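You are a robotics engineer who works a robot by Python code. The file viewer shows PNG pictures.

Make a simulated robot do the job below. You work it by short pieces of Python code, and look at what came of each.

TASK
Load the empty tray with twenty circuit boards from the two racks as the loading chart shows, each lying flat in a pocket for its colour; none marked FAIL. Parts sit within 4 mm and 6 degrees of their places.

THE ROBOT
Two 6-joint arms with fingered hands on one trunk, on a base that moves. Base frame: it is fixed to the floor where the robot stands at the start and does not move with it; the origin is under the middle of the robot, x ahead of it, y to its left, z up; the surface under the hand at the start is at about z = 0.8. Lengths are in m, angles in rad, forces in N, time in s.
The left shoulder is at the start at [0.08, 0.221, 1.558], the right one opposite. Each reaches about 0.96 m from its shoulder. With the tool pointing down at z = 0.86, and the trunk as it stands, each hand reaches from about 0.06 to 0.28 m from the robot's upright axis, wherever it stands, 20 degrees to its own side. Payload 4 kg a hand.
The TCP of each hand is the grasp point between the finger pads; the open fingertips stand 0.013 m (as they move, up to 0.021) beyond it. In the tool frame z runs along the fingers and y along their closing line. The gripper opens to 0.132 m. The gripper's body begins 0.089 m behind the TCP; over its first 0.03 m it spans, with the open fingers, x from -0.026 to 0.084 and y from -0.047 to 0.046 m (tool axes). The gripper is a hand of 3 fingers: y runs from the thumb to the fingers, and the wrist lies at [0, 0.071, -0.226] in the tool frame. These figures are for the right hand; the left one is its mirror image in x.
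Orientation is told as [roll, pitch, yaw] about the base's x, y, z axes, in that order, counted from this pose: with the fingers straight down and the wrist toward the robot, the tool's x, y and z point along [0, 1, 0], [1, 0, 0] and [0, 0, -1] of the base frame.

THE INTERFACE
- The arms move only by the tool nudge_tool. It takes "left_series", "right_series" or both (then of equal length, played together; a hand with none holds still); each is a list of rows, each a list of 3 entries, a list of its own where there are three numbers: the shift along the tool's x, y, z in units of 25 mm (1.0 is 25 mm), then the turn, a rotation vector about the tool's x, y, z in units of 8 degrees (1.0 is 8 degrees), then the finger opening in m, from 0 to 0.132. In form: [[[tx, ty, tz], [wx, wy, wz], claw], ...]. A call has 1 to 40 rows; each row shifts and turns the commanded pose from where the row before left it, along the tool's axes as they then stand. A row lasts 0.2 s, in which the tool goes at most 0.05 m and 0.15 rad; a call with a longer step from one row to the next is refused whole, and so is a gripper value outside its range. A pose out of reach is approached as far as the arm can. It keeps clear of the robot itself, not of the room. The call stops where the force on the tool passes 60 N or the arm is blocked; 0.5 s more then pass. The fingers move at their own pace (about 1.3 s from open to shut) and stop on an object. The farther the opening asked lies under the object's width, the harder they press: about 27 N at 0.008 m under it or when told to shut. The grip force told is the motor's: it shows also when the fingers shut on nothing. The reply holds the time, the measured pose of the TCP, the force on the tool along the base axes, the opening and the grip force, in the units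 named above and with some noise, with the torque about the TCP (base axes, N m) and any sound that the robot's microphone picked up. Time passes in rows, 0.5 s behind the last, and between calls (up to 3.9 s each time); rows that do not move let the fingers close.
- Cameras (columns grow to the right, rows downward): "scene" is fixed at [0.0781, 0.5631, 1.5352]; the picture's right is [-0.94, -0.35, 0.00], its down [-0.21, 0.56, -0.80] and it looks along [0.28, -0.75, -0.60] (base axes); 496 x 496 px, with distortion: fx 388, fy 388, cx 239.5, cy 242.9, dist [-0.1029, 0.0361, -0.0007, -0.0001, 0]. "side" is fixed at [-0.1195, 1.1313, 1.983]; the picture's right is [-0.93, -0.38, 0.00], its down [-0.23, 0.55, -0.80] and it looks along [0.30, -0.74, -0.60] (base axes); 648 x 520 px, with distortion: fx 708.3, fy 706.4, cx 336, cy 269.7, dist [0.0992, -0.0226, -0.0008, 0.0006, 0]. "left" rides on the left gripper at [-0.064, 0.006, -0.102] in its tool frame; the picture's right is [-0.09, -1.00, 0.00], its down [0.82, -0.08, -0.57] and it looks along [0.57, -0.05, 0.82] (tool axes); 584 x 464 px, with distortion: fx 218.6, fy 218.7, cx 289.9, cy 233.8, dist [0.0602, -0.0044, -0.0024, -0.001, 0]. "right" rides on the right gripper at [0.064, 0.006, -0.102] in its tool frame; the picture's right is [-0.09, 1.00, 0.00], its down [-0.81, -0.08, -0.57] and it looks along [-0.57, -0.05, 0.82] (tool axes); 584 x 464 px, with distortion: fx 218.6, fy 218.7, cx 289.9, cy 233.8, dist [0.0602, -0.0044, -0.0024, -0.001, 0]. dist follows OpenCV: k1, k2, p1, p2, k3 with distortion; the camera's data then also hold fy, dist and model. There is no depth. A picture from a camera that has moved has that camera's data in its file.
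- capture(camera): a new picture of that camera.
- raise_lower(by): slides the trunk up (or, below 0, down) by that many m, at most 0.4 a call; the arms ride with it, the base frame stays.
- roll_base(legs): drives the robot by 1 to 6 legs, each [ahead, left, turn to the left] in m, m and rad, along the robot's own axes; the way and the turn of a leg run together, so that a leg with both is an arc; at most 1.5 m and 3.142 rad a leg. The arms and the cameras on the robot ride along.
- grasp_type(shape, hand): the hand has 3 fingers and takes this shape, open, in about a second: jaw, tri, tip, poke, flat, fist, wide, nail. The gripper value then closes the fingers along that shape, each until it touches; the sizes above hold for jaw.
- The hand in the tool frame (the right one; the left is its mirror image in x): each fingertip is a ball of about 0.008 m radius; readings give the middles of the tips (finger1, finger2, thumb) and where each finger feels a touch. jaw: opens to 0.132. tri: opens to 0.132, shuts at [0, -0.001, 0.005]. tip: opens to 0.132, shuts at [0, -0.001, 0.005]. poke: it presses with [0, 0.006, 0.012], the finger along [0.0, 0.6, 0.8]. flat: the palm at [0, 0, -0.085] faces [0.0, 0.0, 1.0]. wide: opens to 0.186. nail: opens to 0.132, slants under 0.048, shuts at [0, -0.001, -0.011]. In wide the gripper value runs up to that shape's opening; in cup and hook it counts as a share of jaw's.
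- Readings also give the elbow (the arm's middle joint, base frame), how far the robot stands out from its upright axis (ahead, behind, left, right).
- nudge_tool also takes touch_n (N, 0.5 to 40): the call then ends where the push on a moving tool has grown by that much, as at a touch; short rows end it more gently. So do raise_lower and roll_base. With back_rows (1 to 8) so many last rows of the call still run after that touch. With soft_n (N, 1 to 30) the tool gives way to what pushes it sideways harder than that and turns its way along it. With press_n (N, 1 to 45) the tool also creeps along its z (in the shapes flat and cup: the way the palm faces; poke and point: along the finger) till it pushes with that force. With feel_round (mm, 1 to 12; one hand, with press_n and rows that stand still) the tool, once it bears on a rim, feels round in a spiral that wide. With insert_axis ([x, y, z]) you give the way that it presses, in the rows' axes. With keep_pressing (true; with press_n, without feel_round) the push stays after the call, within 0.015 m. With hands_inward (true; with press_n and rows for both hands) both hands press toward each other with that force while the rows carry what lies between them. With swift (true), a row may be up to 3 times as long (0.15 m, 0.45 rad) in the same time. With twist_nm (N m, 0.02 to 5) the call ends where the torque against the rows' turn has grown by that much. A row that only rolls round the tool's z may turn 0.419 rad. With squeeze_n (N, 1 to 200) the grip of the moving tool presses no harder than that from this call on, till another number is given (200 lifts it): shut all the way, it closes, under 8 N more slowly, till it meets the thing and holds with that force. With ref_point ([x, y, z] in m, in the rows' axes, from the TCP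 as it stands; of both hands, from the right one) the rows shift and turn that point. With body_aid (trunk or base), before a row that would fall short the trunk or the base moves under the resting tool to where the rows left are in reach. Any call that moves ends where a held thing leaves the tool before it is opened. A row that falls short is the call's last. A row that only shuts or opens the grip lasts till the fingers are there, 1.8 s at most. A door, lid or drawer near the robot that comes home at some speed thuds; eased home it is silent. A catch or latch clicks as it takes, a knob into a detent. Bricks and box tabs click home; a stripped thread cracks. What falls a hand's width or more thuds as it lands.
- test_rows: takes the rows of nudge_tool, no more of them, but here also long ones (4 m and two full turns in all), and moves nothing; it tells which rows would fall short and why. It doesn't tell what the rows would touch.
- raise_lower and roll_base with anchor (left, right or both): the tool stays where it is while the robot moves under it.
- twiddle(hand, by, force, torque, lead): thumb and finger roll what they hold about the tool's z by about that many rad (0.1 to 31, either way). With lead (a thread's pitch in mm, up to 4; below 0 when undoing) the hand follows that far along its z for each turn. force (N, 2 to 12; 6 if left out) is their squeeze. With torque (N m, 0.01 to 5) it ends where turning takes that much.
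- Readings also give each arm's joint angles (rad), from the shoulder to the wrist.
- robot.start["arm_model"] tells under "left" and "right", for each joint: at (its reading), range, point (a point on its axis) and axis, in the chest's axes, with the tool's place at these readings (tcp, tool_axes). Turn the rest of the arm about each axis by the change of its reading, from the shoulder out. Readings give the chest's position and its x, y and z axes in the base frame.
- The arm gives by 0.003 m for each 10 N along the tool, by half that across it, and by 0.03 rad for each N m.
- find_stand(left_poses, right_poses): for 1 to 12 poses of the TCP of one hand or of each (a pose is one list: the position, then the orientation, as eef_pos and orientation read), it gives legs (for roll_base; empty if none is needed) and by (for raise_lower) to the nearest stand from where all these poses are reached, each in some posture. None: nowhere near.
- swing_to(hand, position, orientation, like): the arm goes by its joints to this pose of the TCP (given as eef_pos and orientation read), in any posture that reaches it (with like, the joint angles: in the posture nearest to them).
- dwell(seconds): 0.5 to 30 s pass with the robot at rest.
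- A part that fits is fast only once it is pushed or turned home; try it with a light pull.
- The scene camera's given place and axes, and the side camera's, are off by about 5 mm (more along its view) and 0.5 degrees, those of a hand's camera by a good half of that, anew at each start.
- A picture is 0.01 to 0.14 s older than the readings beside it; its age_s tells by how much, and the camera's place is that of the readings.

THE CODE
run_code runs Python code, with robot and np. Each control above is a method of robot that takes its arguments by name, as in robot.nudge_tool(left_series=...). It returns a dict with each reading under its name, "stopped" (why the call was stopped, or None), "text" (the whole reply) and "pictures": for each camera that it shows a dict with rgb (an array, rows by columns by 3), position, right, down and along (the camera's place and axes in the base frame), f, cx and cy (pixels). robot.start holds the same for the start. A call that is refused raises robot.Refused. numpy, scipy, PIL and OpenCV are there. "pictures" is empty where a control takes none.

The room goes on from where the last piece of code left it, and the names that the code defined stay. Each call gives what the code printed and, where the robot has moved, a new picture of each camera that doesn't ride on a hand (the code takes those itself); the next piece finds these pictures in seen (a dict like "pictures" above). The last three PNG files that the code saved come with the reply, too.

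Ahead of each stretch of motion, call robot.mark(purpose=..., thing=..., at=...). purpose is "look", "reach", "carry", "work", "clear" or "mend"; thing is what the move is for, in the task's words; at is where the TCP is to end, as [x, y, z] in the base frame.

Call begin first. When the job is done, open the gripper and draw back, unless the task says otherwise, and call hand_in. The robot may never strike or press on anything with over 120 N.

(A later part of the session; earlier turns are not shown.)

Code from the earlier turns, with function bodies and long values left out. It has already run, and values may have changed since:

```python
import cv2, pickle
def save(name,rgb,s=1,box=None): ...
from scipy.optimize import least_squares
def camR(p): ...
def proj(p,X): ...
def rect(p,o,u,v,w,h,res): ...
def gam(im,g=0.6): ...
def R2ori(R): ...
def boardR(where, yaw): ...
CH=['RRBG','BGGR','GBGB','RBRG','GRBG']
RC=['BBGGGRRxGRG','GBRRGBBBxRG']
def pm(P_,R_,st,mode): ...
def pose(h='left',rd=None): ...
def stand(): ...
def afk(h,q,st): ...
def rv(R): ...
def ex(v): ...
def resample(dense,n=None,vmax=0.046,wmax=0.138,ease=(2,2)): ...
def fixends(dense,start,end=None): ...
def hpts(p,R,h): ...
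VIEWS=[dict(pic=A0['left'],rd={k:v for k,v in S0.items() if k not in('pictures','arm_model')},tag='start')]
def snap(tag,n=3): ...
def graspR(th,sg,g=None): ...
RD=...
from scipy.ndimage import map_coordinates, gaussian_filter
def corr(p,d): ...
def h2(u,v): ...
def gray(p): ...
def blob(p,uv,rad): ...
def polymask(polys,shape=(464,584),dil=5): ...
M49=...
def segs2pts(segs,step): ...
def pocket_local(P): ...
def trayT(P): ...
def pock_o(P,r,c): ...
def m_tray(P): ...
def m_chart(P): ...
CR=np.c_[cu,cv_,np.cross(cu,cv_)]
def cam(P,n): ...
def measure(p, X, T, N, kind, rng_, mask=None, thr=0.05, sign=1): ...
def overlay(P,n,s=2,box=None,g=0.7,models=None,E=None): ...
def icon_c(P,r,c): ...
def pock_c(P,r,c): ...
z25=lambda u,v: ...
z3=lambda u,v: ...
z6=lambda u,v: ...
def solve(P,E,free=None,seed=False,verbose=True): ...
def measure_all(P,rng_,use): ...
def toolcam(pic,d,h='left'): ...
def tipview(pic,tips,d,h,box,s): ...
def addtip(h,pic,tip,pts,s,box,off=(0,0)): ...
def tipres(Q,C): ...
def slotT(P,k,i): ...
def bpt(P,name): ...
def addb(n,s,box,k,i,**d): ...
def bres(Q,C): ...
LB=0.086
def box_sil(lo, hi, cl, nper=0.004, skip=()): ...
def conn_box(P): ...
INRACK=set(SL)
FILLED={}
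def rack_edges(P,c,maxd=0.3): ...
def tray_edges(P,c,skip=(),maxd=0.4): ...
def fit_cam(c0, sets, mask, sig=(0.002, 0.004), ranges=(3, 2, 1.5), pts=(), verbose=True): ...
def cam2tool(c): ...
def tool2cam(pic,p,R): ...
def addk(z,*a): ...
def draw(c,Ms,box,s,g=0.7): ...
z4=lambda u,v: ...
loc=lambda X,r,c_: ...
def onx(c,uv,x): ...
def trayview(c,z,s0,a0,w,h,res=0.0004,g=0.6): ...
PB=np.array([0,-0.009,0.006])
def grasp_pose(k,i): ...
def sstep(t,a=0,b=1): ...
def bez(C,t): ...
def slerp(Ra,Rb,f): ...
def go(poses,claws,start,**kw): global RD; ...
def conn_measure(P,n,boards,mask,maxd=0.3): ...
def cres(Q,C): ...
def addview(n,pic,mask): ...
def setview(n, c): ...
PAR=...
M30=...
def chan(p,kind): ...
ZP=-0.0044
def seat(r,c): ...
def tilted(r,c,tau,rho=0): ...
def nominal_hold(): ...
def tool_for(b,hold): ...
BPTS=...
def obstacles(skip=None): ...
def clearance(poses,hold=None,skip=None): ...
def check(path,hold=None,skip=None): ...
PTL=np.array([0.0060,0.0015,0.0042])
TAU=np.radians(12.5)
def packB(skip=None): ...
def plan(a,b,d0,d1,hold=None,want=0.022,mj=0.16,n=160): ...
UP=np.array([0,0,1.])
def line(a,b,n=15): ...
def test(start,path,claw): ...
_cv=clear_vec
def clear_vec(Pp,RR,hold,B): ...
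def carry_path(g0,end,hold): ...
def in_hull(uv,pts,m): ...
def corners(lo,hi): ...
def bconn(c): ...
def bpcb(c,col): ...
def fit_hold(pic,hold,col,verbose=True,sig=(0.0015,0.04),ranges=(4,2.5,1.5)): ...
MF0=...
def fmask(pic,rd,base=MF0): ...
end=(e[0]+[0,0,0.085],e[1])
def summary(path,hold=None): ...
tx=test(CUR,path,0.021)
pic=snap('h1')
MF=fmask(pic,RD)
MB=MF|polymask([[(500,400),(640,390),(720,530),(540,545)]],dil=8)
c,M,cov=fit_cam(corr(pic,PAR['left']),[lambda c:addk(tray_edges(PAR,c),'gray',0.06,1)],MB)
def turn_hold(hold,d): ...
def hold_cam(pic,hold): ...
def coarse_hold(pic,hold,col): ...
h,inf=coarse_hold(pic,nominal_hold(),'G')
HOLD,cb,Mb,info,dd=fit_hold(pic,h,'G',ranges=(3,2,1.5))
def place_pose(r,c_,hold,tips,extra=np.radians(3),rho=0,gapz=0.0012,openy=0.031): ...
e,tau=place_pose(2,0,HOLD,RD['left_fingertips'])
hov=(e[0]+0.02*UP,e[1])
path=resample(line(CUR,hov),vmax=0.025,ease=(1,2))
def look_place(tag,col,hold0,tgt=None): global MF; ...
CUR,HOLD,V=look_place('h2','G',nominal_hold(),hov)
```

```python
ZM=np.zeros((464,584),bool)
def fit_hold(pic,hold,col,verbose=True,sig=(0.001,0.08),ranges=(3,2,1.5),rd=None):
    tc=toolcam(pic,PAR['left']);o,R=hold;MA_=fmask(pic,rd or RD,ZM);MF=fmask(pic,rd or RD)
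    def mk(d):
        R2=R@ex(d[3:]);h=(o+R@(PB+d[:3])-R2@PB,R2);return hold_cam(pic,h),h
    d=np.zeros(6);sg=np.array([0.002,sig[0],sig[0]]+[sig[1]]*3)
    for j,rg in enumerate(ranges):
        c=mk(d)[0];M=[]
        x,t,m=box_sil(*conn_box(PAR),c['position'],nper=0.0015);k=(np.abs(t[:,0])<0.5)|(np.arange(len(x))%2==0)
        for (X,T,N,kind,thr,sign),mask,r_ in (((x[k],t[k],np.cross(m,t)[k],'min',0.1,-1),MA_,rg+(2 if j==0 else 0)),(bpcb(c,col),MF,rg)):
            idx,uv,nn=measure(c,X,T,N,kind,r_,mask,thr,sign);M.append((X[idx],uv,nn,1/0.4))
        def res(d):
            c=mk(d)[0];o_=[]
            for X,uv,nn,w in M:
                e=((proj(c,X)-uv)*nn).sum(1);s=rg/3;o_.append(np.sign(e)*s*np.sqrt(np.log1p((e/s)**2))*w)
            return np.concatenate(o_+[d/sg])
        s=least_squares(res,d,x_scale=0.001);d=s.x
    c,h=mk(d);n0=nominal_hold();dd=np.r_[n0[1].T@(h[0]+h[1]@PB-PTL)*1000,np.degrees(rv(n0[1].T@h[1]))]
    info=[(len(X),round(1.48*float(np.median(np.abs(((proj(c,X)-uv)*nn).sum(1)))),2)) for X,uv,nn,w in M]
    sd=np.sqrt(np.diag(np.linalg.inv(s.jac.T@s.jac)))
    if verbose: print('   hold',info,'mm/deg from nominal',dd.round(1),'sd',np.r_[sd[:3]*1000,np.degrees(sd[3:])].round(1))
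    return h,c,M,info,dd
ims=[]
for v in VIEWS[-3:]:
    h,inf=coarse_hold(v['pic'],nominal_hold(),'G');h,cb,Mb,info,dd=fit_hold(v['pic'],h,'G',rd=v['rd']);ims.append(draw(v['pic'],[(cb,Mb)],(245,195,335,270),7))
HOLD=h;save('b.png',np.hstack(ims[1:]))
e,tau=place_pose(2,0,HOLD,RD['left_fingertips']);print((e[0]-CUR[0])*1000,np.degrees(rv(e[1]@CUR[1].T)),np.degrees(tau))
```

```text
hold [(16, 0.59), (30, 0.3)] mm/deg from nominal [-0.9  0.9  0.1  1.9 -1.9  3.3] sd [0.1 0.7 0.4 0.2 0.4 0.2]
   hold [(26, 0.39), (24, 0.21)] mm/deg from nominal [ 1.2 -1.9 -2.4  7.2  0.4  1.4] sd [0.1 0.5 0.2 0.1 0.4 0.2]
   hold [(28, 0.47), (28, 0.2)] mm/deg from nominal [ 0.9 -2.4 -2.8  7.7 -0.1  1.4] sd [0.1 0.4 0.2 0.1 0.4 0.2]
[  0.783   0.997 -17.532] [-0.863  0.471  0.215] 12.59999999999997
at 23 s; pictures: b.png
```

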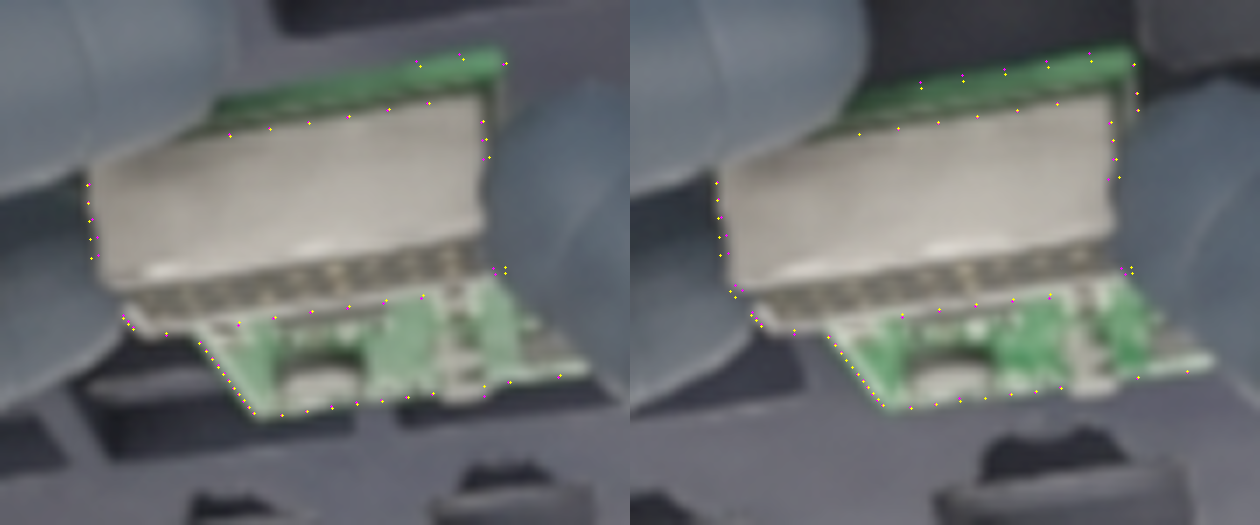

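```python
Rc=ex(PAR['chart'][3:])@CR;sc=PAR['icon'][0]/PAR['pitch'][1];print(sc,PAR['icon'][1]/PAR['pitch'][0])
o=icon_c(PAR,3,2);im=rect(cam(PAR,'L0'),o+Rc@[-0.095*sc,0.06*sc,0],Rc[:,0]*sc,-Rc[:,1]*sc,0.105,0.07,0.0001).copy()
for k in range(0,100,5):
    cv2.line(im,(950-k*10,0),(950-k*10,25),(0,0,0),1);cv2.putText(im,str(k),(950-k*10-8,40),0,0.45,(0,0,0),1)
for k in range(0,60,5): cv2.line(im,(0,600-k*10),(25,600-k*10),(0,0,0),1);cv2.putText(im,str(k),(28,604-k*10),0,0.45,(0,0,0),1)
Rt=trayT(PAR)[1];ch=VIEWS[-2]['pic'];cc_=fit_cam(corr(ch,PAR['left']),[lambda c:addk(tray_edges(PAR,c),'gray',0.06,1)],MB)[0]
im2=gam(rect(cc_,pock_o(PAR,1,0)+Rt@[0.0422,0.0068,0],-Rt[:,1],-Rt[:,0],0.105,0.07,0.0001),0.6).copy()
pl=np.array([(-18,0),(-18,-86),(34,-86),(34,-38),(18,-38),(18,0)])+[0.2,-2.2]
cv2.polylines(im2,[np.c_[(6.8-pl[:,1])*10,(42.2-pl[:,0])*10].round().astype(np.int32)],True,(255,255,0),1)
save('a.png',np.vstack([im,im2]),0.8)
```

```text
0.54981952165356 0.5480191399760281
   fit [(143, 0.37)] d [-1.7 -0.5 -0.1 -1.6  1.7  0.1] sd [0.3 0.3 0.2 1.5 1.2 0.9]
at 23 s; pictures: a.png
```

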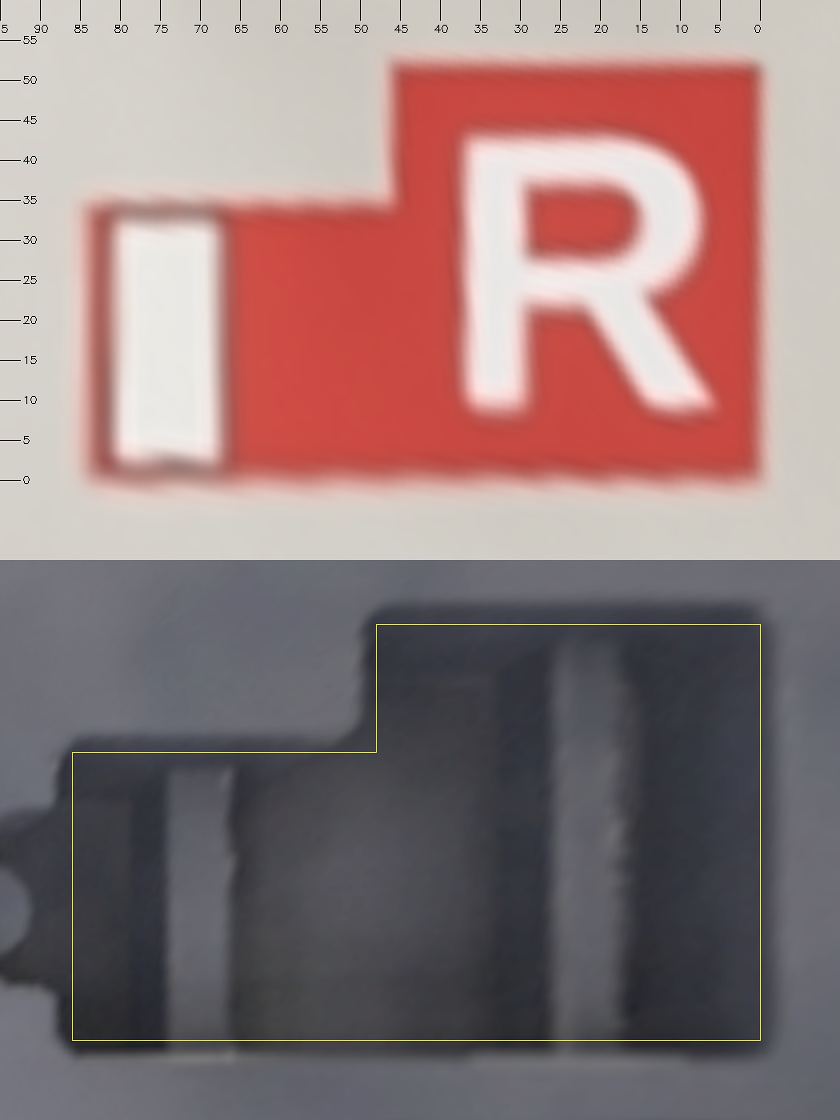

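```python
LB=0.084;PAR['brd'][[0,6,7]]=[0.0352,0.038,0.0521];PIV=np.array([0,-0.0743,-0.0041])
BPTS=np.array([(s,a,n) for s,a in [(-.0176,0),(.0176,0),(-.0176,-.084),(.0345,-.084),(.0345,-.038),(-.0176,-.043),(.008,-.084)] for n in(-.004,.003)])
def seat(r,c): Rt=trayT(PAR)[1];return pock_o(PAR,r,c)+Rt@[-0.0001,-0.0032,ZP],Rt
def coarse_hold(pic,hold,col):
    g=gaussian_filter(chan(pic,col),0.8);best=[]
    X=np.r_[[(s,-LB,0) for s in np.linspace(-0.016,0.028,12)],[(-0.0176,y,0) for y in np.linspace(-0.081,-0.05,8)]];nn=np.r_[np.tile([0.12,1],(12,1)),np.tile([-0.8,0.6],(8,1))]
    f=lambda u:map_coordinates(g,[u[:,1],u[:,0]],order=1)
    for a in np.radians(np.arange(-6,20.1,1.0)):
        for b in np.radians(np.arange(-6,7.6,1.5)):
            uv=proj(hold_cam(pic,turn_hold(hold,[a,0,b])),X);best.append((np.minimum(f(uv-1.5*nn)-f(uv+1.5*nn),0.8).mean(),a,b))
    s,a,b=max(best);return turn_hold(hold,[a,0,b]),(round(s,2),round(np.degrees(a),1),round(np.degrees(b),1))
def fit_hold(pic,hold,col,verbose=True,ranges=(3,2,1.5),rd=None):
    rd=rd or RD;tc=toolcam(pic,PAR['left']);o,R=hold;MA_=fmask(pic,rd,ZM);MF=fmask(pic,rd)
    rr=PTL-tc['position'];rr/=np.linalg.norm(rr)
    def mk(d):
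        R2=R@ex(d[3:]);h=(o+R@(PB+d[:3])-R2@PB,R2);return hold_cam(pic,h),h
    d=np.zeros(6);sg=np.array([0.002]*3+[0.08]*3)
    for j,rg in enumerate(ranges):
        c=mk(d)[0];M=[]
        x,t,m=box_sil(*conn_box(PAR),c['position'],nper=0.0015);k=np.where(np.abs(t[:,0])<0.5,(x[:,2]<0.0045)|(x[:,1]<-0.012),np.arange(len(x))%2==0)
        for (X,T,N,kind,thr,sign),mask,r_ in (((x[k],t[k],np.cross(m,t)[k],'min',0.1,-1),MA_,rg+(2 if j==0 else 0)),(bpcb(c,col),MF,rg)):
            idx,uv,nn=measure(c,X,T,N,kind,r_,mask,thr,sign);M.append((X[idx],uv,nn,1/0.4))
        def res(d):
            c,h=mk(d);o_=[]
            for X,uv,nn,w in M:
                e=((proj(c,X)-uv)*nn).sum(1);s=rg/3;o_.append(np.sign(e)*s*np.sqrt(np.log1p((e/s)**2))*w)
            return np.concatenate(o_+[d/sg,[((h[0]+h[1]@PB-PTL)@rr-0.0003)/0.0005]])
        s=least_squares(res,d,x_scale=0.001);d=s.x
    c,h=mk(d);n0=nominal_hold();dd=np.r_[n0[1].T@(h[0]+h[1]@PB-PTL)*1000,np.degrees(rv(n0[1].T@h[1]))]
    info=[(len(X),round(1.48*float(np.median(np.abs(((proj(c,X)-uv)*nn).sum(1)))),2)) for X,uv,nn,w in M]
    sd=np.sqrt(np.diag(np.linalg.inv(s.jac.T@s.jac)))
    if verbose: print('   hold',info,'mm/deg from nominal',dd.round(1),'sd',np.r_[sd[:3]*1000,np.degrees(sd[3:])].round(1))
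    return h,c,M,info,dd
for v in VIEWS[-3:]:
    h,inf=coarse_hold(v['pic'],nominal_hold(),'G');h,cb,Mb,info,dd=fit_hold(v['pic'],h,'G',rd=v['rd'])
HOLD=h
e,tau=place_pose(2,0,HOLD,RD['left_fingertips']);print((e[0]-CUR[0])*1000,np.degrees(rv(e[1]@CUR[1].T)),np.degrees(tau))
def descend(cur,e):
    d=e[0]-cur[0];return [(cur[0]+d*[fx,fx,fz],slerp(cur[1],e[1],fx)) for fx,fz in [(0.8,0.25),(1,0.6),(1,0.87),(1,1)]]
def board_in_pocket(cur,hold,r,c_):
    o=cur[0]+cur[1]@hold[0];R=cur[1]@hold[1];Rt=trayT(PAR)[1]
    return ((o+np.array([(-.0176,0,0),(.0176,0,0),(.0345,-.038,0),(.0345,-.084,0),(-.0176,-.084,0)])@R.T-pock_o(PAR,r,c_))@Rt*1000).round(1).tolist()
robot.mark(purpose='carry',thing='green circuit board',at=e[0].round(4).tolist())
go(descend(CUR,e),0.021,CUR);print(RD['left_fingertips'])
CUR,HOLD,V=look_place('h3','G',nominal_hold(),e);print(board_in_pocket(CUR,HOLD,2,0))
save('a.png',draw(V[0],[V[0:2],V[2:4]],(180,130,400,300),5))
```

```text
hold [(16, 0.55), (29, 0.3)] mm/deg from nominal [-0.9  0.2 -0.2  1.3 -1.9  3.2] sd [0.1 0.4 0.2 0.1 0.4 0.2]
   hold [(21, 0.21), (24, 0.19)] mm/deg from nominal [ 1.  -0.1 -1.4  7.  -0.1  1.6] sd [0.1 0.4 0.2 0.1 0.4 0.2]
   hold [(22, 0.36), (27, 0.21)] mm/deg from nominal [ 0.9  0.2 -1.3  7.6 -0.3  1.7] sd [0.1 0.4 0.2 0.1 0.4 0.2]
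[ -0.016  -2.989 -17.982] [ 0.492  0.466 -0.089] 13.899999999999965
   t 24.4 stop None rows 4 err [1.9 0.4 1.2] [ 1.  4. -2.] F [0.2, 0.4, -0.2] gap 0.0223 3.8 cz 1.3911
   > left_touch: [-, [0.0106, 0.0156, 0.0063], [0.002, -0.0141, 0.0043]]
[[-0.0116, 0.015, 0.004], [0.0129, 0.022, 0.0065], [-0.0001, -0.0214, 0.0039]]
   hold [(21, 0.2), (33, 0.25)] mm/deg from nominal [ 0.8  0.1 -1.1  3.8 -0.7  1.8] sd [0.1 0.4 0.2 0.1 0.4 0.2]
   fit [(200, 0.37)] d [-1.7 -1.   0.8 -1.2  2.6 -2.1] sd [0.3 0.2 0.2 0.9 1.  0.7]
   visual err [-0.   0.9  0.4] [-4.  2.  1.]
[[-17.9, -5.6, 13.7], [17.3, -5.6, 13.9], [34.2, -42.6, 5.6], [34.3, -87.5, -4.6], [-17.8, -87.5, -4.8]]
at 24 s; pictures: scene, side, a.png
```

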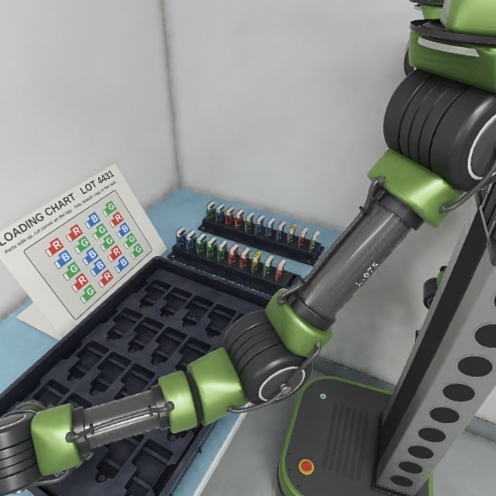

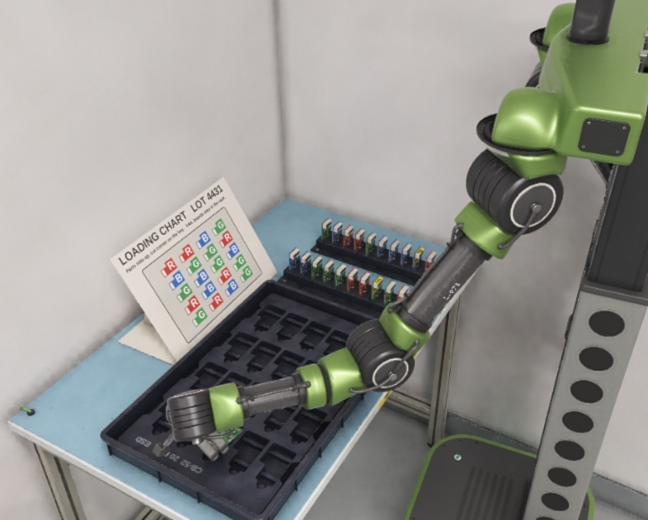

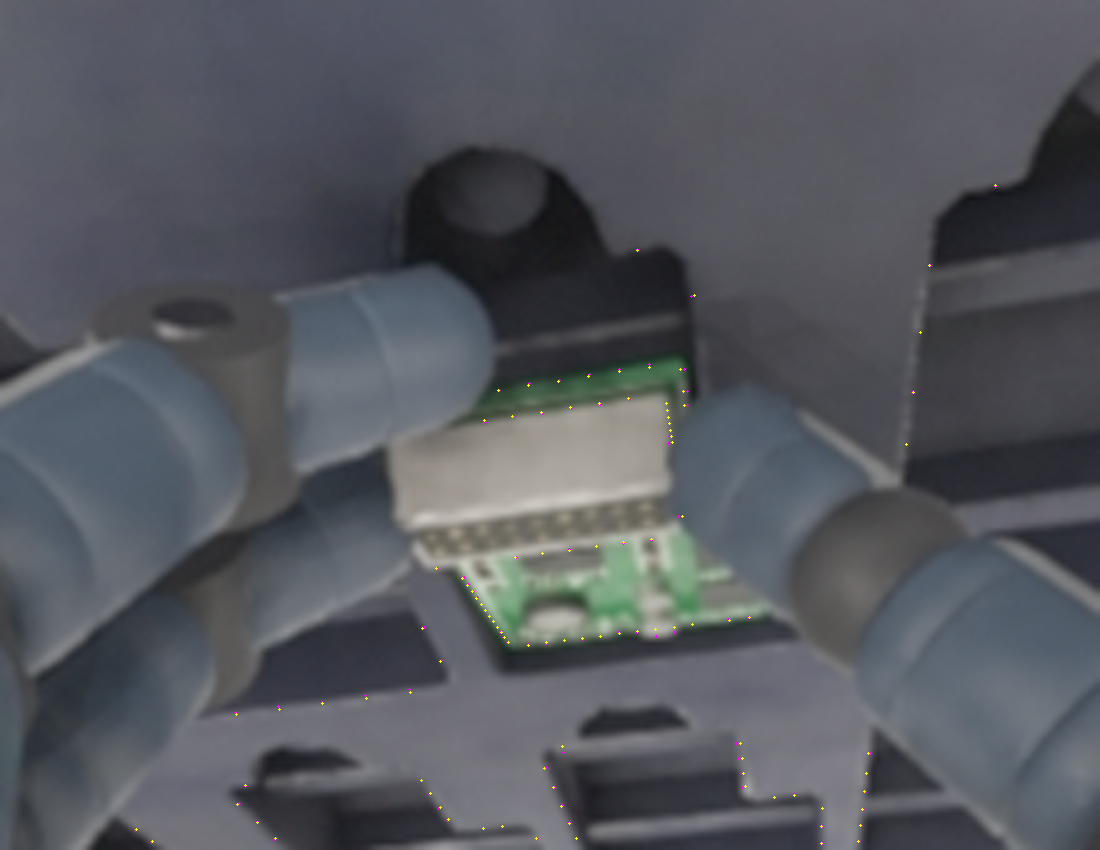

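```python
robot.mark(purpose='clear',thing='green circuit board',at=CUR[0].round(4).tolist())
go([CUR],0.046,CUR);print(RD['left_fingertips'])
def fit_seated(c,r,c_,col,mask,verbose=True):
    o,R=seat(r,c_)
    def mk(d):
        R2=R@ex(d[3:]);cb=np.array([0.008,-0.042,0]);o2=o+R@(cb+d[:3])-R2@cb;q=dict(c);q['position']=R2.T@(c['position']-o2);q['right'],q['down'],q['along']=camR(c)@R2;return q,(o2,R2)
    d=np.zeros(6);sg=np.array([0.003,0.003,0.0015,0.02,0.02,0.04])
    for rg in (6,3,2,1.5):
        cb=mk(d)[0];M=[]
        for X,T,N,kind,thr,sign in (bconn(cb),bpcb(cb,col)):
            idx,uv,nn=measure(cb,X,T,N,kind,rg,mask,thr,sign);M.append((X[idx],uv,nn,1/0.4))
        def res(d):
            cb=mk(d)[0];o_=[]
            for X,uv,nn,w in M:
                e=((proj(cb,X)-uv)*nn).sum(1);s=rg/3;o_.append(np.sign(e)*s*np.sqrt(np.log1p((e/s)**2))*w)
            return np.concatenate(o_+[d/sg])
        d=least_squares(res,d,x_scale=0.001).x
    cb=mk(d)[0];info=[(len(X),round(1.48*float(np.median(np.abs(((proj(cb,X)-uv)*nn).sum(1)))),2) if len(X) else 9) for X,uv,nn,w in M];dd=np.r_[d[:3]*1000,np.degrees(d[3:])]
    if verbose: print('   seated',(r,c_),info,'mm/deg',dd.round(1))
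    return dd,cb,M,info
M46=polymask([[(0,928),(0,830),(110,490),(235,440),(315,375),(468,355),(496,390),(496,480),(345,620),(360,928)],[(795,928),(818,615),(664,460),(695,415),(900,535),(1015,610),(1080,928)]],dil=2)
def look_after(tag,r,c_,col):
    pic=snap(tag);FILLED[r,c_]=col
    c,M,cov=fit_cam(corr(pic,PAR['left']),[lambda c:addk(tray_edges(PAR,c,skip=FILLED),'gray',0.06,1)],M49,ranges=(5,3,2,1.5))
    dd,cb,Mb,info=fit_seated(c,r,c_,col,M46);VIEWS[-1].update(c=c,mask=M49,filled=list(FILLED))
    return cam2tool(c),dd,(c,M,cb,Mb,cov,info)
CUR,dd,V=look_after('r0',2,0,'G')
save('a.png',draw(V[0],[V[0:2],V[2:4]],(180,130,400,300),5))
```

```text
t 25.6 stop None rows 1 err [ 2.  -0.5  0.7] [ 3. -3. -2.] F [-0.5, -0.3, 0.6] gap 0.0452 0.1 cz 1.3911
[[-0.0116, 0.03, 0.0045], [0.0112, 0.0312, 0.0053], [0.0004, -0.0324, 0.0043]]
   fit [(199, 0.36)] d [-1.8 -0.8  0.8 -1.   2.7 -2.2] sd [0.3 0.2 0.2 1.  1.1 0.8]
   seated (2, 0) [(30, 0.31), (62, 0.18)] mm/deg [-0.8 -2.9  0.7  0.  -0.2 -0.9]
at 26 s; pictures: scene, side, a.png
```

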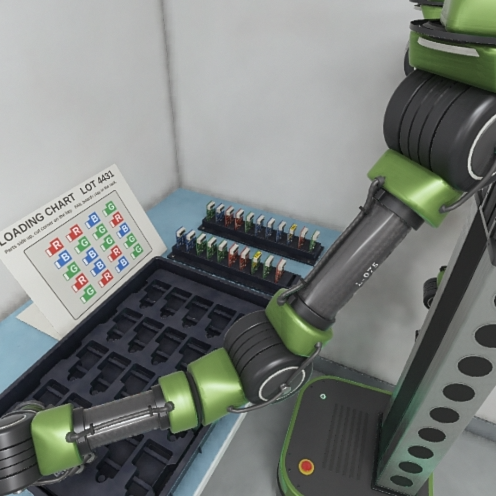

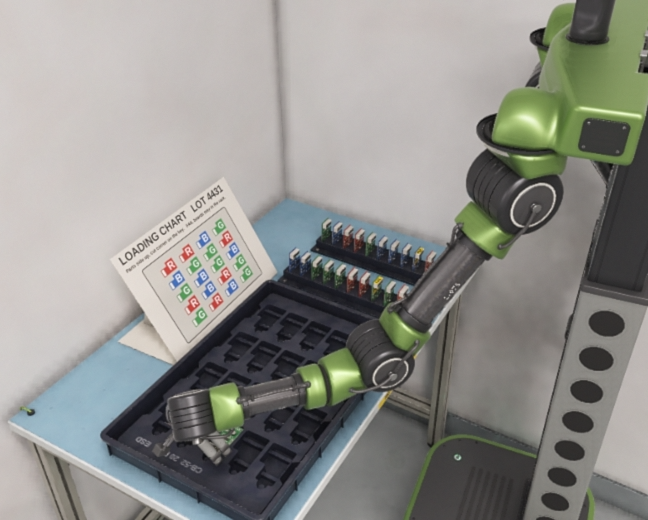

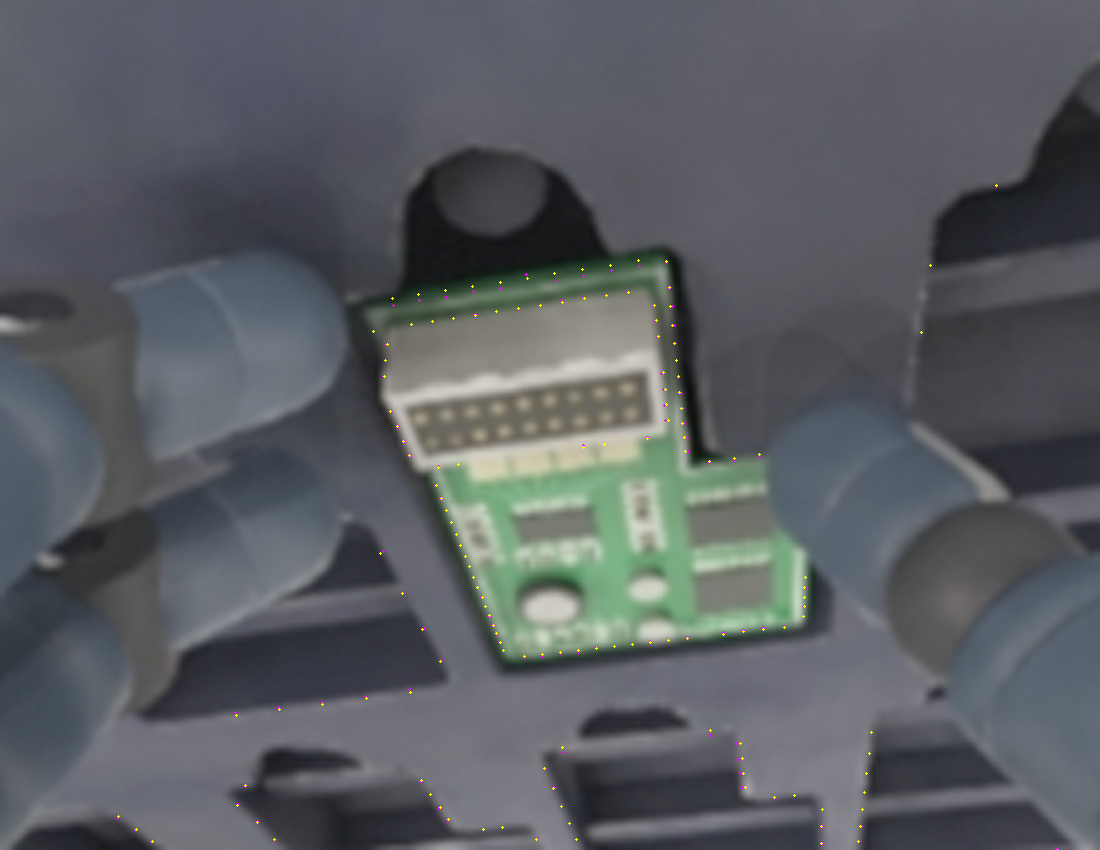

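```python
ZP=-0.0034;AOFF=0.001;HANG=False;OPEN=0.046;SHUT=0.012;SQ=8
_tilted=tilted
def tilted(r,c,tau,rho=0):
    o,R=_tilted(r,c,tau,rho);return o+trayT(PAR)[1][:,1]*AOFF,R
OFF={'rack':np.array([0.0043,-0.0008,-0.001]),'tray':np.array([-0.0043,0.0008,0.001])}   # expected miss of a long move that ends there
HPRED=turn_hold(nominal_hold(),np.radians([5,-0.5,2]));TPRED=[[-0.0116,0.012,0.0035],[0.0125,0.0225,0.006],[0,-0.02,0.0035]]
def shift_end(dense,d):
    Pp=np.array([p for p,_ in dense]);s=np.r_[0,np.cumsum(np.linalg.norm(np.diff(Pp,axis=0),axis=1))];f=sstep(s/s[-1],0.15,0.85)
    return [(p+d*k,R) for (p,R),k in zip(dense,f)]
def look_rack(tag,tgt):
    pic=snap(tag)
    c,M,cov=fit_cam(corr(pic,PAR['left']),[lambda c:addk(rack_edges(PAR,c),'min',0.15,-1),lambda c:addk(tray_edges(PAR,c,skip=FILLED),'gray',0.06,1)],M46,ranges=(5,3,2,1.5))
    VIEWS[-1].update(c=c,mask=M46,inrack=list(INRACK),filled=list(FILLED));cur=cam2tool(c)
    print('   visual err',((cur[0]-tgt[0])*1000).round(1),(rv(cur[1]@tgt[1].T)*1000).round(0));return cur,(c,M,cov)
NAME={'R':'red','G':'green','B':'blue'}
def reach(k,i):
    global CUR,V,G_
    G_=g=grasp_pose(k,i);a=(CUR[0]+0.018*UP,CUR[1]);din=UP+0.35*boardR('rack',PAR['rk0'][2])[:,2];din/=np.linalg.norm(din);b=(g[0]+0.02*din,g[1])
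    dense=line(CUR,a)[:-1]+plan(a,b,UP,din,None,want=0.03,mj=0.14)+line(b,g)[1:]
    path=resample(dense,ease=(3,4));m,d=summary(path);assert d.min()>-0.004
    path=resample(shift_end(dense,-OFF['rack']),ease=(3,4));tx=test(CUR,path,OPEN);assert tx.startswith('every'),tx
    robot.mark(purpose='reach',thing='%s circuit board in the rack'%NAME[RC[k][i]],at=g[0].round(4).tolist())
    go(path,OPEN,CUR);assert RD['stopped'] is None
    CUR,V=look_rack('pre%d_%d'%(k,i),g);OFF['rack']=OFF['rack']+0.7*(CUR[0]-g[0])
def grip(k,i):
    global CUR
    g=G_;err=np.linalg.norm(CUR[0]-g[0]);assert err<0.006
    robot.mark(purpose='reach',thing='%s circuit board in the rack'%NAME[RC[k][i]],at=g[0].round(4).tolist())
    if err>0.002: go([g,g],[OPEN,SHUT],CUR,squeeze_n=SQ)
    else: go([g,g],[SHUT,SHUT],CUR,squeeze_n=SQ)
    CUR=g;print('   tips',RD['left_fingertips']);snap('grip%d_%d'%(k,i),1)
    assert 0.019<RD['left_finger_gap']<0.034 and RD['left_gripper_force']>4
    INRACK.discard((k,i))
def carry(k,i,r,c_,rho=0,extra=3):
    global CUR,HOLD,V,E_,HPRED,TPRED
    col=RC[k][i];assert CH[r][c_]==col and (r,c_) not in FILLED
    e,tau=place_pose(r,c_,HPRED,TPRED,np.radians(extra),rho);hov=(e[0]+0.021*UP,e[1]);a=(CUR[0]+0.05*UP,CUR[1]);b=(hov[0]+0.008*UP,hov[1])
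    dense=line(CUR,a)[:-1]+plan(a,b,UP,UP,HPRED,want=0.03,mj=0.14)+line(b,hov)[1:]
    path=resample(dense,ease=(4,4));m,d=summary(path,HPRED);assert d[3:-3].min()>0.006
    path=resample(shift_end(dense,-OFF['tray']),ease=(4,4));tx=test(CUR,path,SHUT);assert tx.startswith('every'),tx
    robot.mark(purpose='carry',thing='%s circuit board'%NAME[col],at=e[0].round(4).tolist())
    go(path,SHUT,CUR);assert RD['stopped'] is None;print('   tips',RD['left_fingertips'])
    CUR,HOLD,V=look_place('hov%d_%d'%(r,c_),col,nominal_hold(),hov);OFF['tray']=OFF['tray']+0.7*(CUR[0]-hov[0]);HPRED=HOLD;TPRED=RD['left_fingertips']
reach(0,9);im1=draw(V[0],[V[0:2]],(210,160,370,280),4)
grip(0,9);im2=draw(VIEWS[-1]['pic'],[],(210,160,370,280),4)
save('a.png',np.hstack([im1,im2]))
```

```text
rows 20 min margin 0.14 clear [5, 20, 26, 31, 36, 40, 43, 47, 53, 58, 64, 69, 66, 59, 41, 28, 19, 12, 4, 4]
   t 30.9 stop None rows 20 err [-0.4 -0.7 -3.1] [ 7. -3.  2.] F [0.0, -0.1, -0.5] gap 0.0456 0.1 cz 1.3913
   fit [(93, 0.16), (85, 0.35)] d [-0.4 -0.5 -0.  -0.9  2.3  0.8] sd [0.1 0.1 0.1 0.6 0.4 0.4]
   visual err [-4.3  0.  -2.7] [ 5. -2.  0.]
   t 32.5 stop None rows 2 err [-0.5  0.8 -0.4] [ 7. -3.  2.] F [0.2, 0.0, -0.5] gap 0.0268 8.2 cz 1.3913
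   > left_touch: [-, [0.01, 0.0171, 0.0049], [0.0022, -0.0139, 0.0023]]
   tips [[-0.012, 0.0161, 0.0032], [0.0119, 0.0227, 0.0055], [0.0006, -0.0194, 0.0031]]
at 33 s; pictures: scene, side, a.png
```

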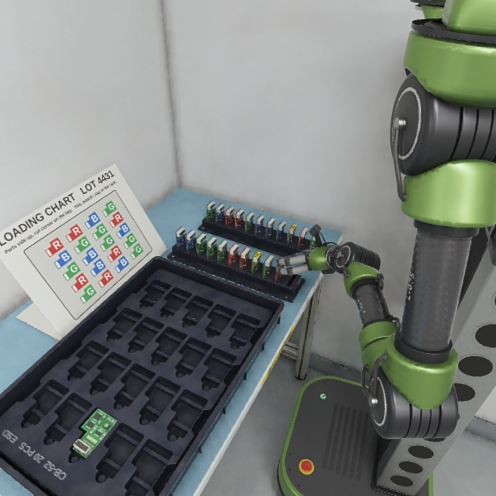

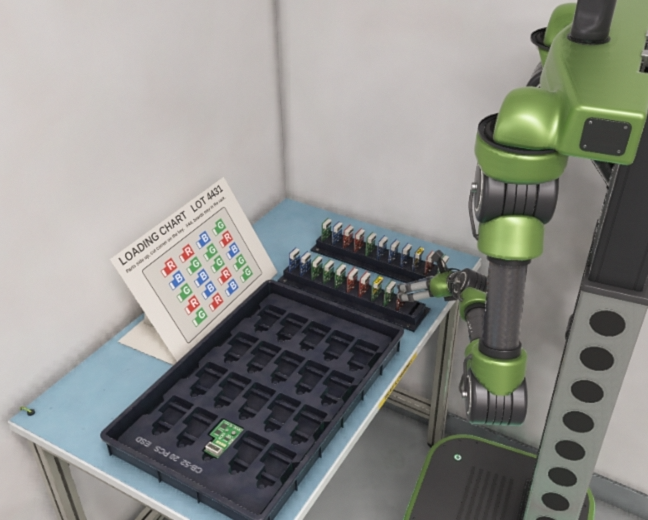

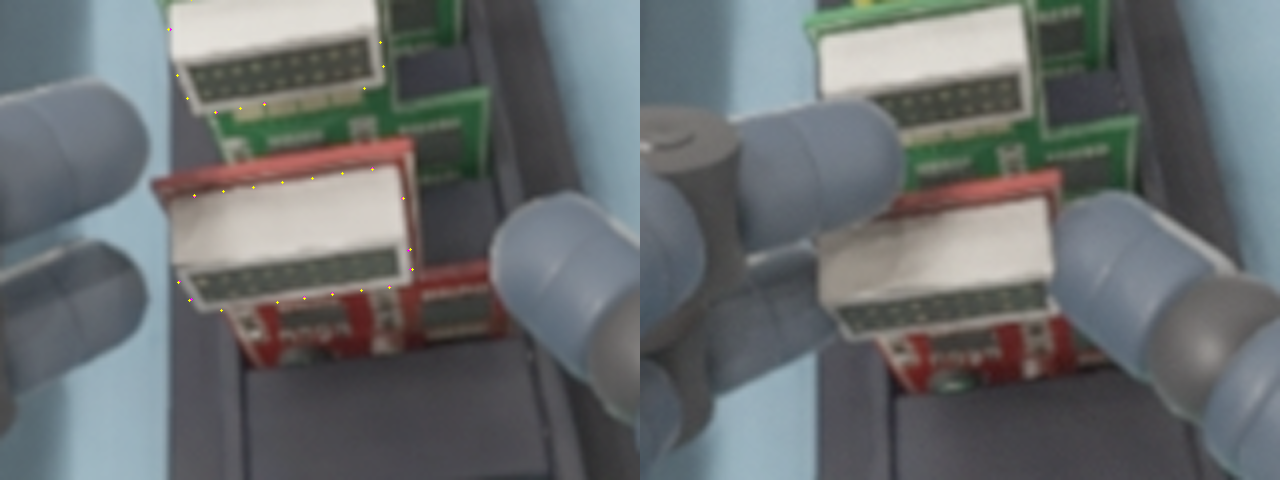

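```python
_go=go;CALLS=[]
def go(poses,claws,start,**kw):
    r=_go(poses,claws,start,**kw);CALLS.append(dict(start=start,end=poses[-1],read=pose(),nv=len(VIEWS)));return r
OFF['rack']=np.array([0.0005,-0.0005,-0.003]);OFF['tray']=np.array([-0.002,0.0005,0.0005])
carry(0,9,3,0)
im1=draw(V[0],[V[0:2],V[2:4]],(180,130,400,300),3)
def lower(r,c_,col,rho=0,extra=3):
    global CUR,HOLD,V
    assert V[5][1][0]>=14 and V[5][1][1]<0.6,V[5]
    e,tau=place_pose(r,c_,HOLD,RD['left_fingertips'],np.radians(extra),rho);print('   to go',((e[0]-CUR[0])*1000).round(1),np.degrees(rv(e[1]@CUR[1].T)).round(1),'tau %.1f'%np.degrees(tau))
    robot.mark(purpose='carry',thing='%s circuit board'%NAME[col],at=e[0].round(4).tolist())
    go(descend(CUR,e),SHUT,CUR,touch_n=None) if False else go(descend(CUR,e),SHUT,CUR)
    CUR,HOLD,V=look_place('low%d_%d'%(r,c_),col,nominal_hold(),e);b=board_in_pocket(CUR,HOLD,r,c_);print('   corners',b);return np.array(b)
b=lower(3,0,'R')
save('a.png',np.hstack([im1,draw(V[0],[V[0:2],V[2:4]],(180,130,400,300),3)]))
```

```text
rows 24 min margin 0.13 clear [-17, -2, 15, 21, 27, 29, 31, 31, 30, 33, 31, 44, 64, 67, 68, 66, 63, 57, 49, 39, 29, 19, 9, 0]
   t 38.0 stop None rows 24 err [4.5 3.1 0.8] [ 4. -2. -1.] F [-0.8, 0.4, -0.1] gap 0.0244 8.2 cz 1.3918
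   > left_touch: [-, [0.0102, 0.0158, 0.0051], [0.0023, -0.0137, 0.0041]]
   tips [[-0.0121, 0.0135, 0.0027], [0.0121, 0.0211, 0.0045], [-0.0009, -0.0193, 0.0029]]
   hold [(17, 0.34), (32, 0.19)] mm/deg from nominal [ 0.8  0.3 -0.8  4.8  0.3  1.4] sd [0.1 0.3 0.2 0.1 0.4 0.2]
   fit [(177, 0.23)] d [-2.2 -0.1  0.6 -4.5  0.9 -0.2] sd [0.3 0.3 0.2 1.1 1.  0.8]
   visual err [ 4.4  2.2 -0.7] [ 1.  1. -1.]
   to go [ -5.3  -2.3 -19.8] [-0.3 -0.9  0.5] tau 13.0
   t 39.7 stop None rows 4 err [ 1.9 -1.1 -0.2] [ 3.  2. -1.] F [0.1, -0.2, -0.5] gap 0.0244 8.0 cz 1.3918
   > left_touch: [-, [0.0103, 0.0157, 0.0048], [0.002, -0.0143, 0.004]]
   hold [(18, 0.59), (34, 0.15)] mm/deg from nominal [ 0.8  0.4 -0.7  1.7  0.3  1.4] sd [0.1 0.3 0.2 0.1 0.4 0.2]
   fit [(173, 0.24)] d [-2.8 -1.6  0.3 -2.3  0.4 -0.3] sd [0.3 0.3 0.2 1.2 1.  0.8]
   visual err [-1.6 -0.6 -0.1] [-1.  3.  0.]
   corners [[-19.2, -5.7, 13.3], [16.0, -5.7, 13.1], [32.9, -42.8, 4.7], [32.9, -87.6, -5.5], [-19.2, -87.6, -5.4]]
at 40 s; pictures: scene, side, a.png
```

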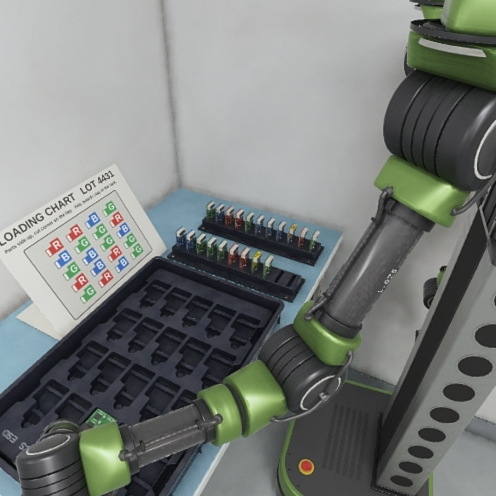

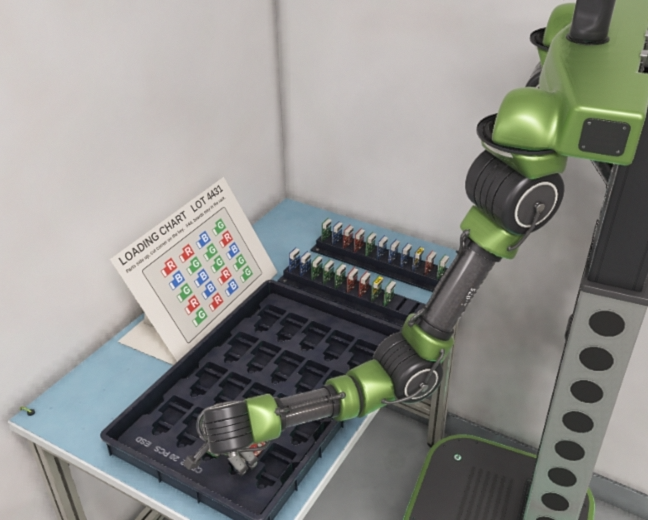

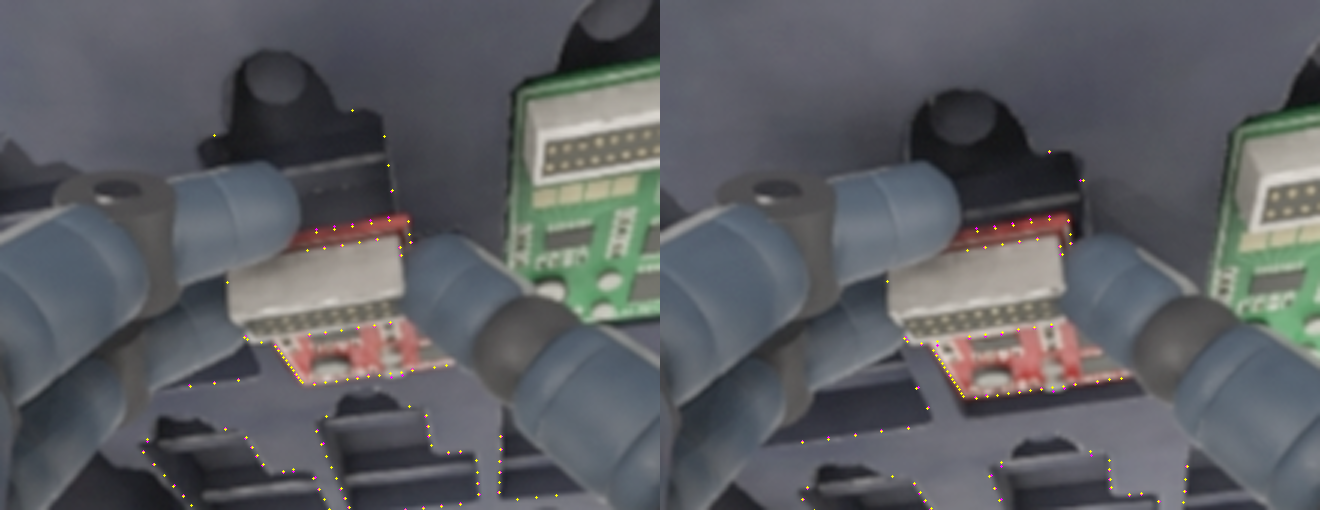

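```python
RESULT={}
def release(r,c_,col,op=None):
    global CUR,V
    b=np.array(board_in_pocket(CUR,HOLD,r,c_));Rt=trayT(PAR)[1];op=op or OPEN
    ds=-(0.65*(b[0,0]+b[1,0])/2+0.35*((b[3,0]+b[4,0])/2-8.45));da=-86.3-(b[3,1]+b[4,1])/2
    assert abs(ds)<3 and abs(da)<3.5 and b[3:,2].max()<-2.0,(ds,da,b)
    robot.mark(purpose='clear',thing='%s circuit board'%NAME[col],at=CUR[0].round(4).tolist())
    if abs(ds)>0.8 or abs(da)>1.3:
        print('   centre by',round(ds,1),round(da,1));e=(CUR[0]+Rt@[ds,da,0]/1000,CUR[1]);go([e,e,e],[SHUT,SHUT,op],CUR)
    else: go([CUR],op,CUR)
    CUR,dd,V=look_after('rel%d_%d'%(r,c_),r,c_,col);RESULT[r,c_]=dd
    return dd
def seated_ok(dd): return abs(dd[2])<2 and abs(dd[3])<1.5 and abs(dd[4])<2 and abs(dd[0])<3.2 and abs(dd[1])<3.6
dd=release(3,0,'R');im1=draw(V[0],[V[0:2],V[2:4]],(180,130,400,300),3);save('a.png',im1)
assert seated_ok(dd)
def din_(): d=UP+0.35*boardR('rack',PAR['rk0'][2])[:,2];return d/np.linalg.norm(d)
def reach(k,i,op0=None):
    global CUR,V,G_
    G_=g=grasp_pose(k,i);a=(CUR[0]+0.018*UP,CUR[1]);din=din_();b=(g[0]+0.026*din,g[1]);pre=(g[0]+0.014*din,g[1])
    dense=line(CUR,a)[:-1]+plan(a,b,UP,din,None,want=0.03,mj=0.14)+line(b,pre)[1:]
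    path=resample(dense,ease=(3,3));m,d=summary(path);assert d.min()>-0.004
    path=resample(shift_end(dense,-OFF['rack']),ease=(3,3));cl=[op0 or OPEN]*3+[OPEN]*(len(path)-3);tx=test(CUR,path,OPEN);assert tx.startswith('every'),tx
    robot.mark(purpose='reach',thing='%s circuit board in the rack'%NAME[RC[k][i]],at=g[0].round(4).tolist())
    go(path,cl,CUR);assert RD['stopped'] is None
    CUR,V=look_rack('pre%d_%d'%(k,i),pre);OFF['rack']=OFF['rack']+0.4*(CUR[0]-pre[0])
def grip(k,i):
    global CUR
    g=G_;din=din_();assert np.linalg.norm(CUR[0]-g[0]-0.014*din)<0.008 and V[1][0][0].shape[0]>15
    robot.mark(purpose='reach',thing='%s circuit board in the rack'%NAME[RC[k][i]],at=g[0].round(4).tolist())
    go([(g[0]+0.006*din,g[1]),g,g],[OPEN,OPEN,SHUT],CUR,squeeze_n=SQ)
    INRACK.discard((k,i));print('   tips',RD['left_fingertips']);pic=snap('grip%d_%d'%(k,i),2)
    assert 0.019<RD['left_finger_gap']<0.034 and RD['left_gripper_force']>4
    c,M,cov=fit_cam(corr(pic,PAR['left']),[lambda c:addk(rack_edges(PAR,c),'min',0.15,-1),lambda c:addk(tray_edges(PAR,c,skip=FILLED),'gray',0.06,1)],fmask(pic,RD,M30),ranges=(5,3,2,1.5))
    CUR=cam2tool(c);VIEWS[-1].update(c=c);er=CUR[0]-g[0];print('   visual err',(er*1000).round(1),(rv(CUR[1]@g[1].T)*1000).round(0))
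    return er
reach(0,8);im2=draw(V[0],[V[0:2]],(180,130,400,300),3)
grip(0,8);save('a.png',np.hstack([im1,draw(VIEWS[-1]['pic'],[],(180,130,400,300),3)]))
```

```text
centre by 1.6 1.3
   t 41.2 stop None rows 3 err [ 1.1 -1.1 -0.3] [ 4. -1. -1.] F [-0.5, 0.3, -0.3] gap 0.0453 0.0 cz 1.3918
   fit [(174, 0.31)] d [-1.3 -0.7 -0.4 -0.7  0.1 -3.4] sd [0.3 0.3 0.3 1.1 1.  0.9]
   seated (3, 0) [(35, 0.29), (65, 0.22)] mm/deg [-1.4 -2.3 -0.   0.1 -0.2 -1. ]
   rows 19 min margin 0.15 clear [5, 21, 27, 33, 38, 41, 45, 50, 56, 62, 68, 73, 67, 60, 39, 28, 20, 12, 5]
   t 46.3 stop None rows 19 err [ 0.5 -0.8 -0.6] [-0. -5. -2.] F [0.9, 0.2, -0.6] gap 0.0456 0.0 cz 1.3916
   fit [(110, 0.16), (81, 0.18)] d [ 0.7  0.2  0.4  0.4 -0.  -0.3] sd [0.2 0.1 0.1 0.7 0.5 0.3]
   visual err [-0.6 -1.7  2.4] [-1. -6. -2.]
   t 48.4 stop None rows 3 err [ 0.9  1.7 -1.4] [ 5.  5. -0.] F [-0.1, -0.1, 0.1] gap 0.0255 8.3 cz 1.3915
   > left_touch: [-, [0.0106, 0.0171, 0.0043], [0.0019, -0.0131, 0.0031]]
   tips [[-0.0117, 0.0146, 0.0027], [0.0121, 0.022, 0.0046], [-0.0004, -0.0203, 0.0023]]
   fit [(91, 0.14), (89, 0.19)] d [1.7 0.2 0.6 0.1 1.7 0.4] sd [0.2 0.1 0.1 0.6 0.5 0.4]
   visual err [ 0.5  2.  -0.4] [ 4.  5. -2.]
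at 48 s; pictures: scene, side, a.png
```

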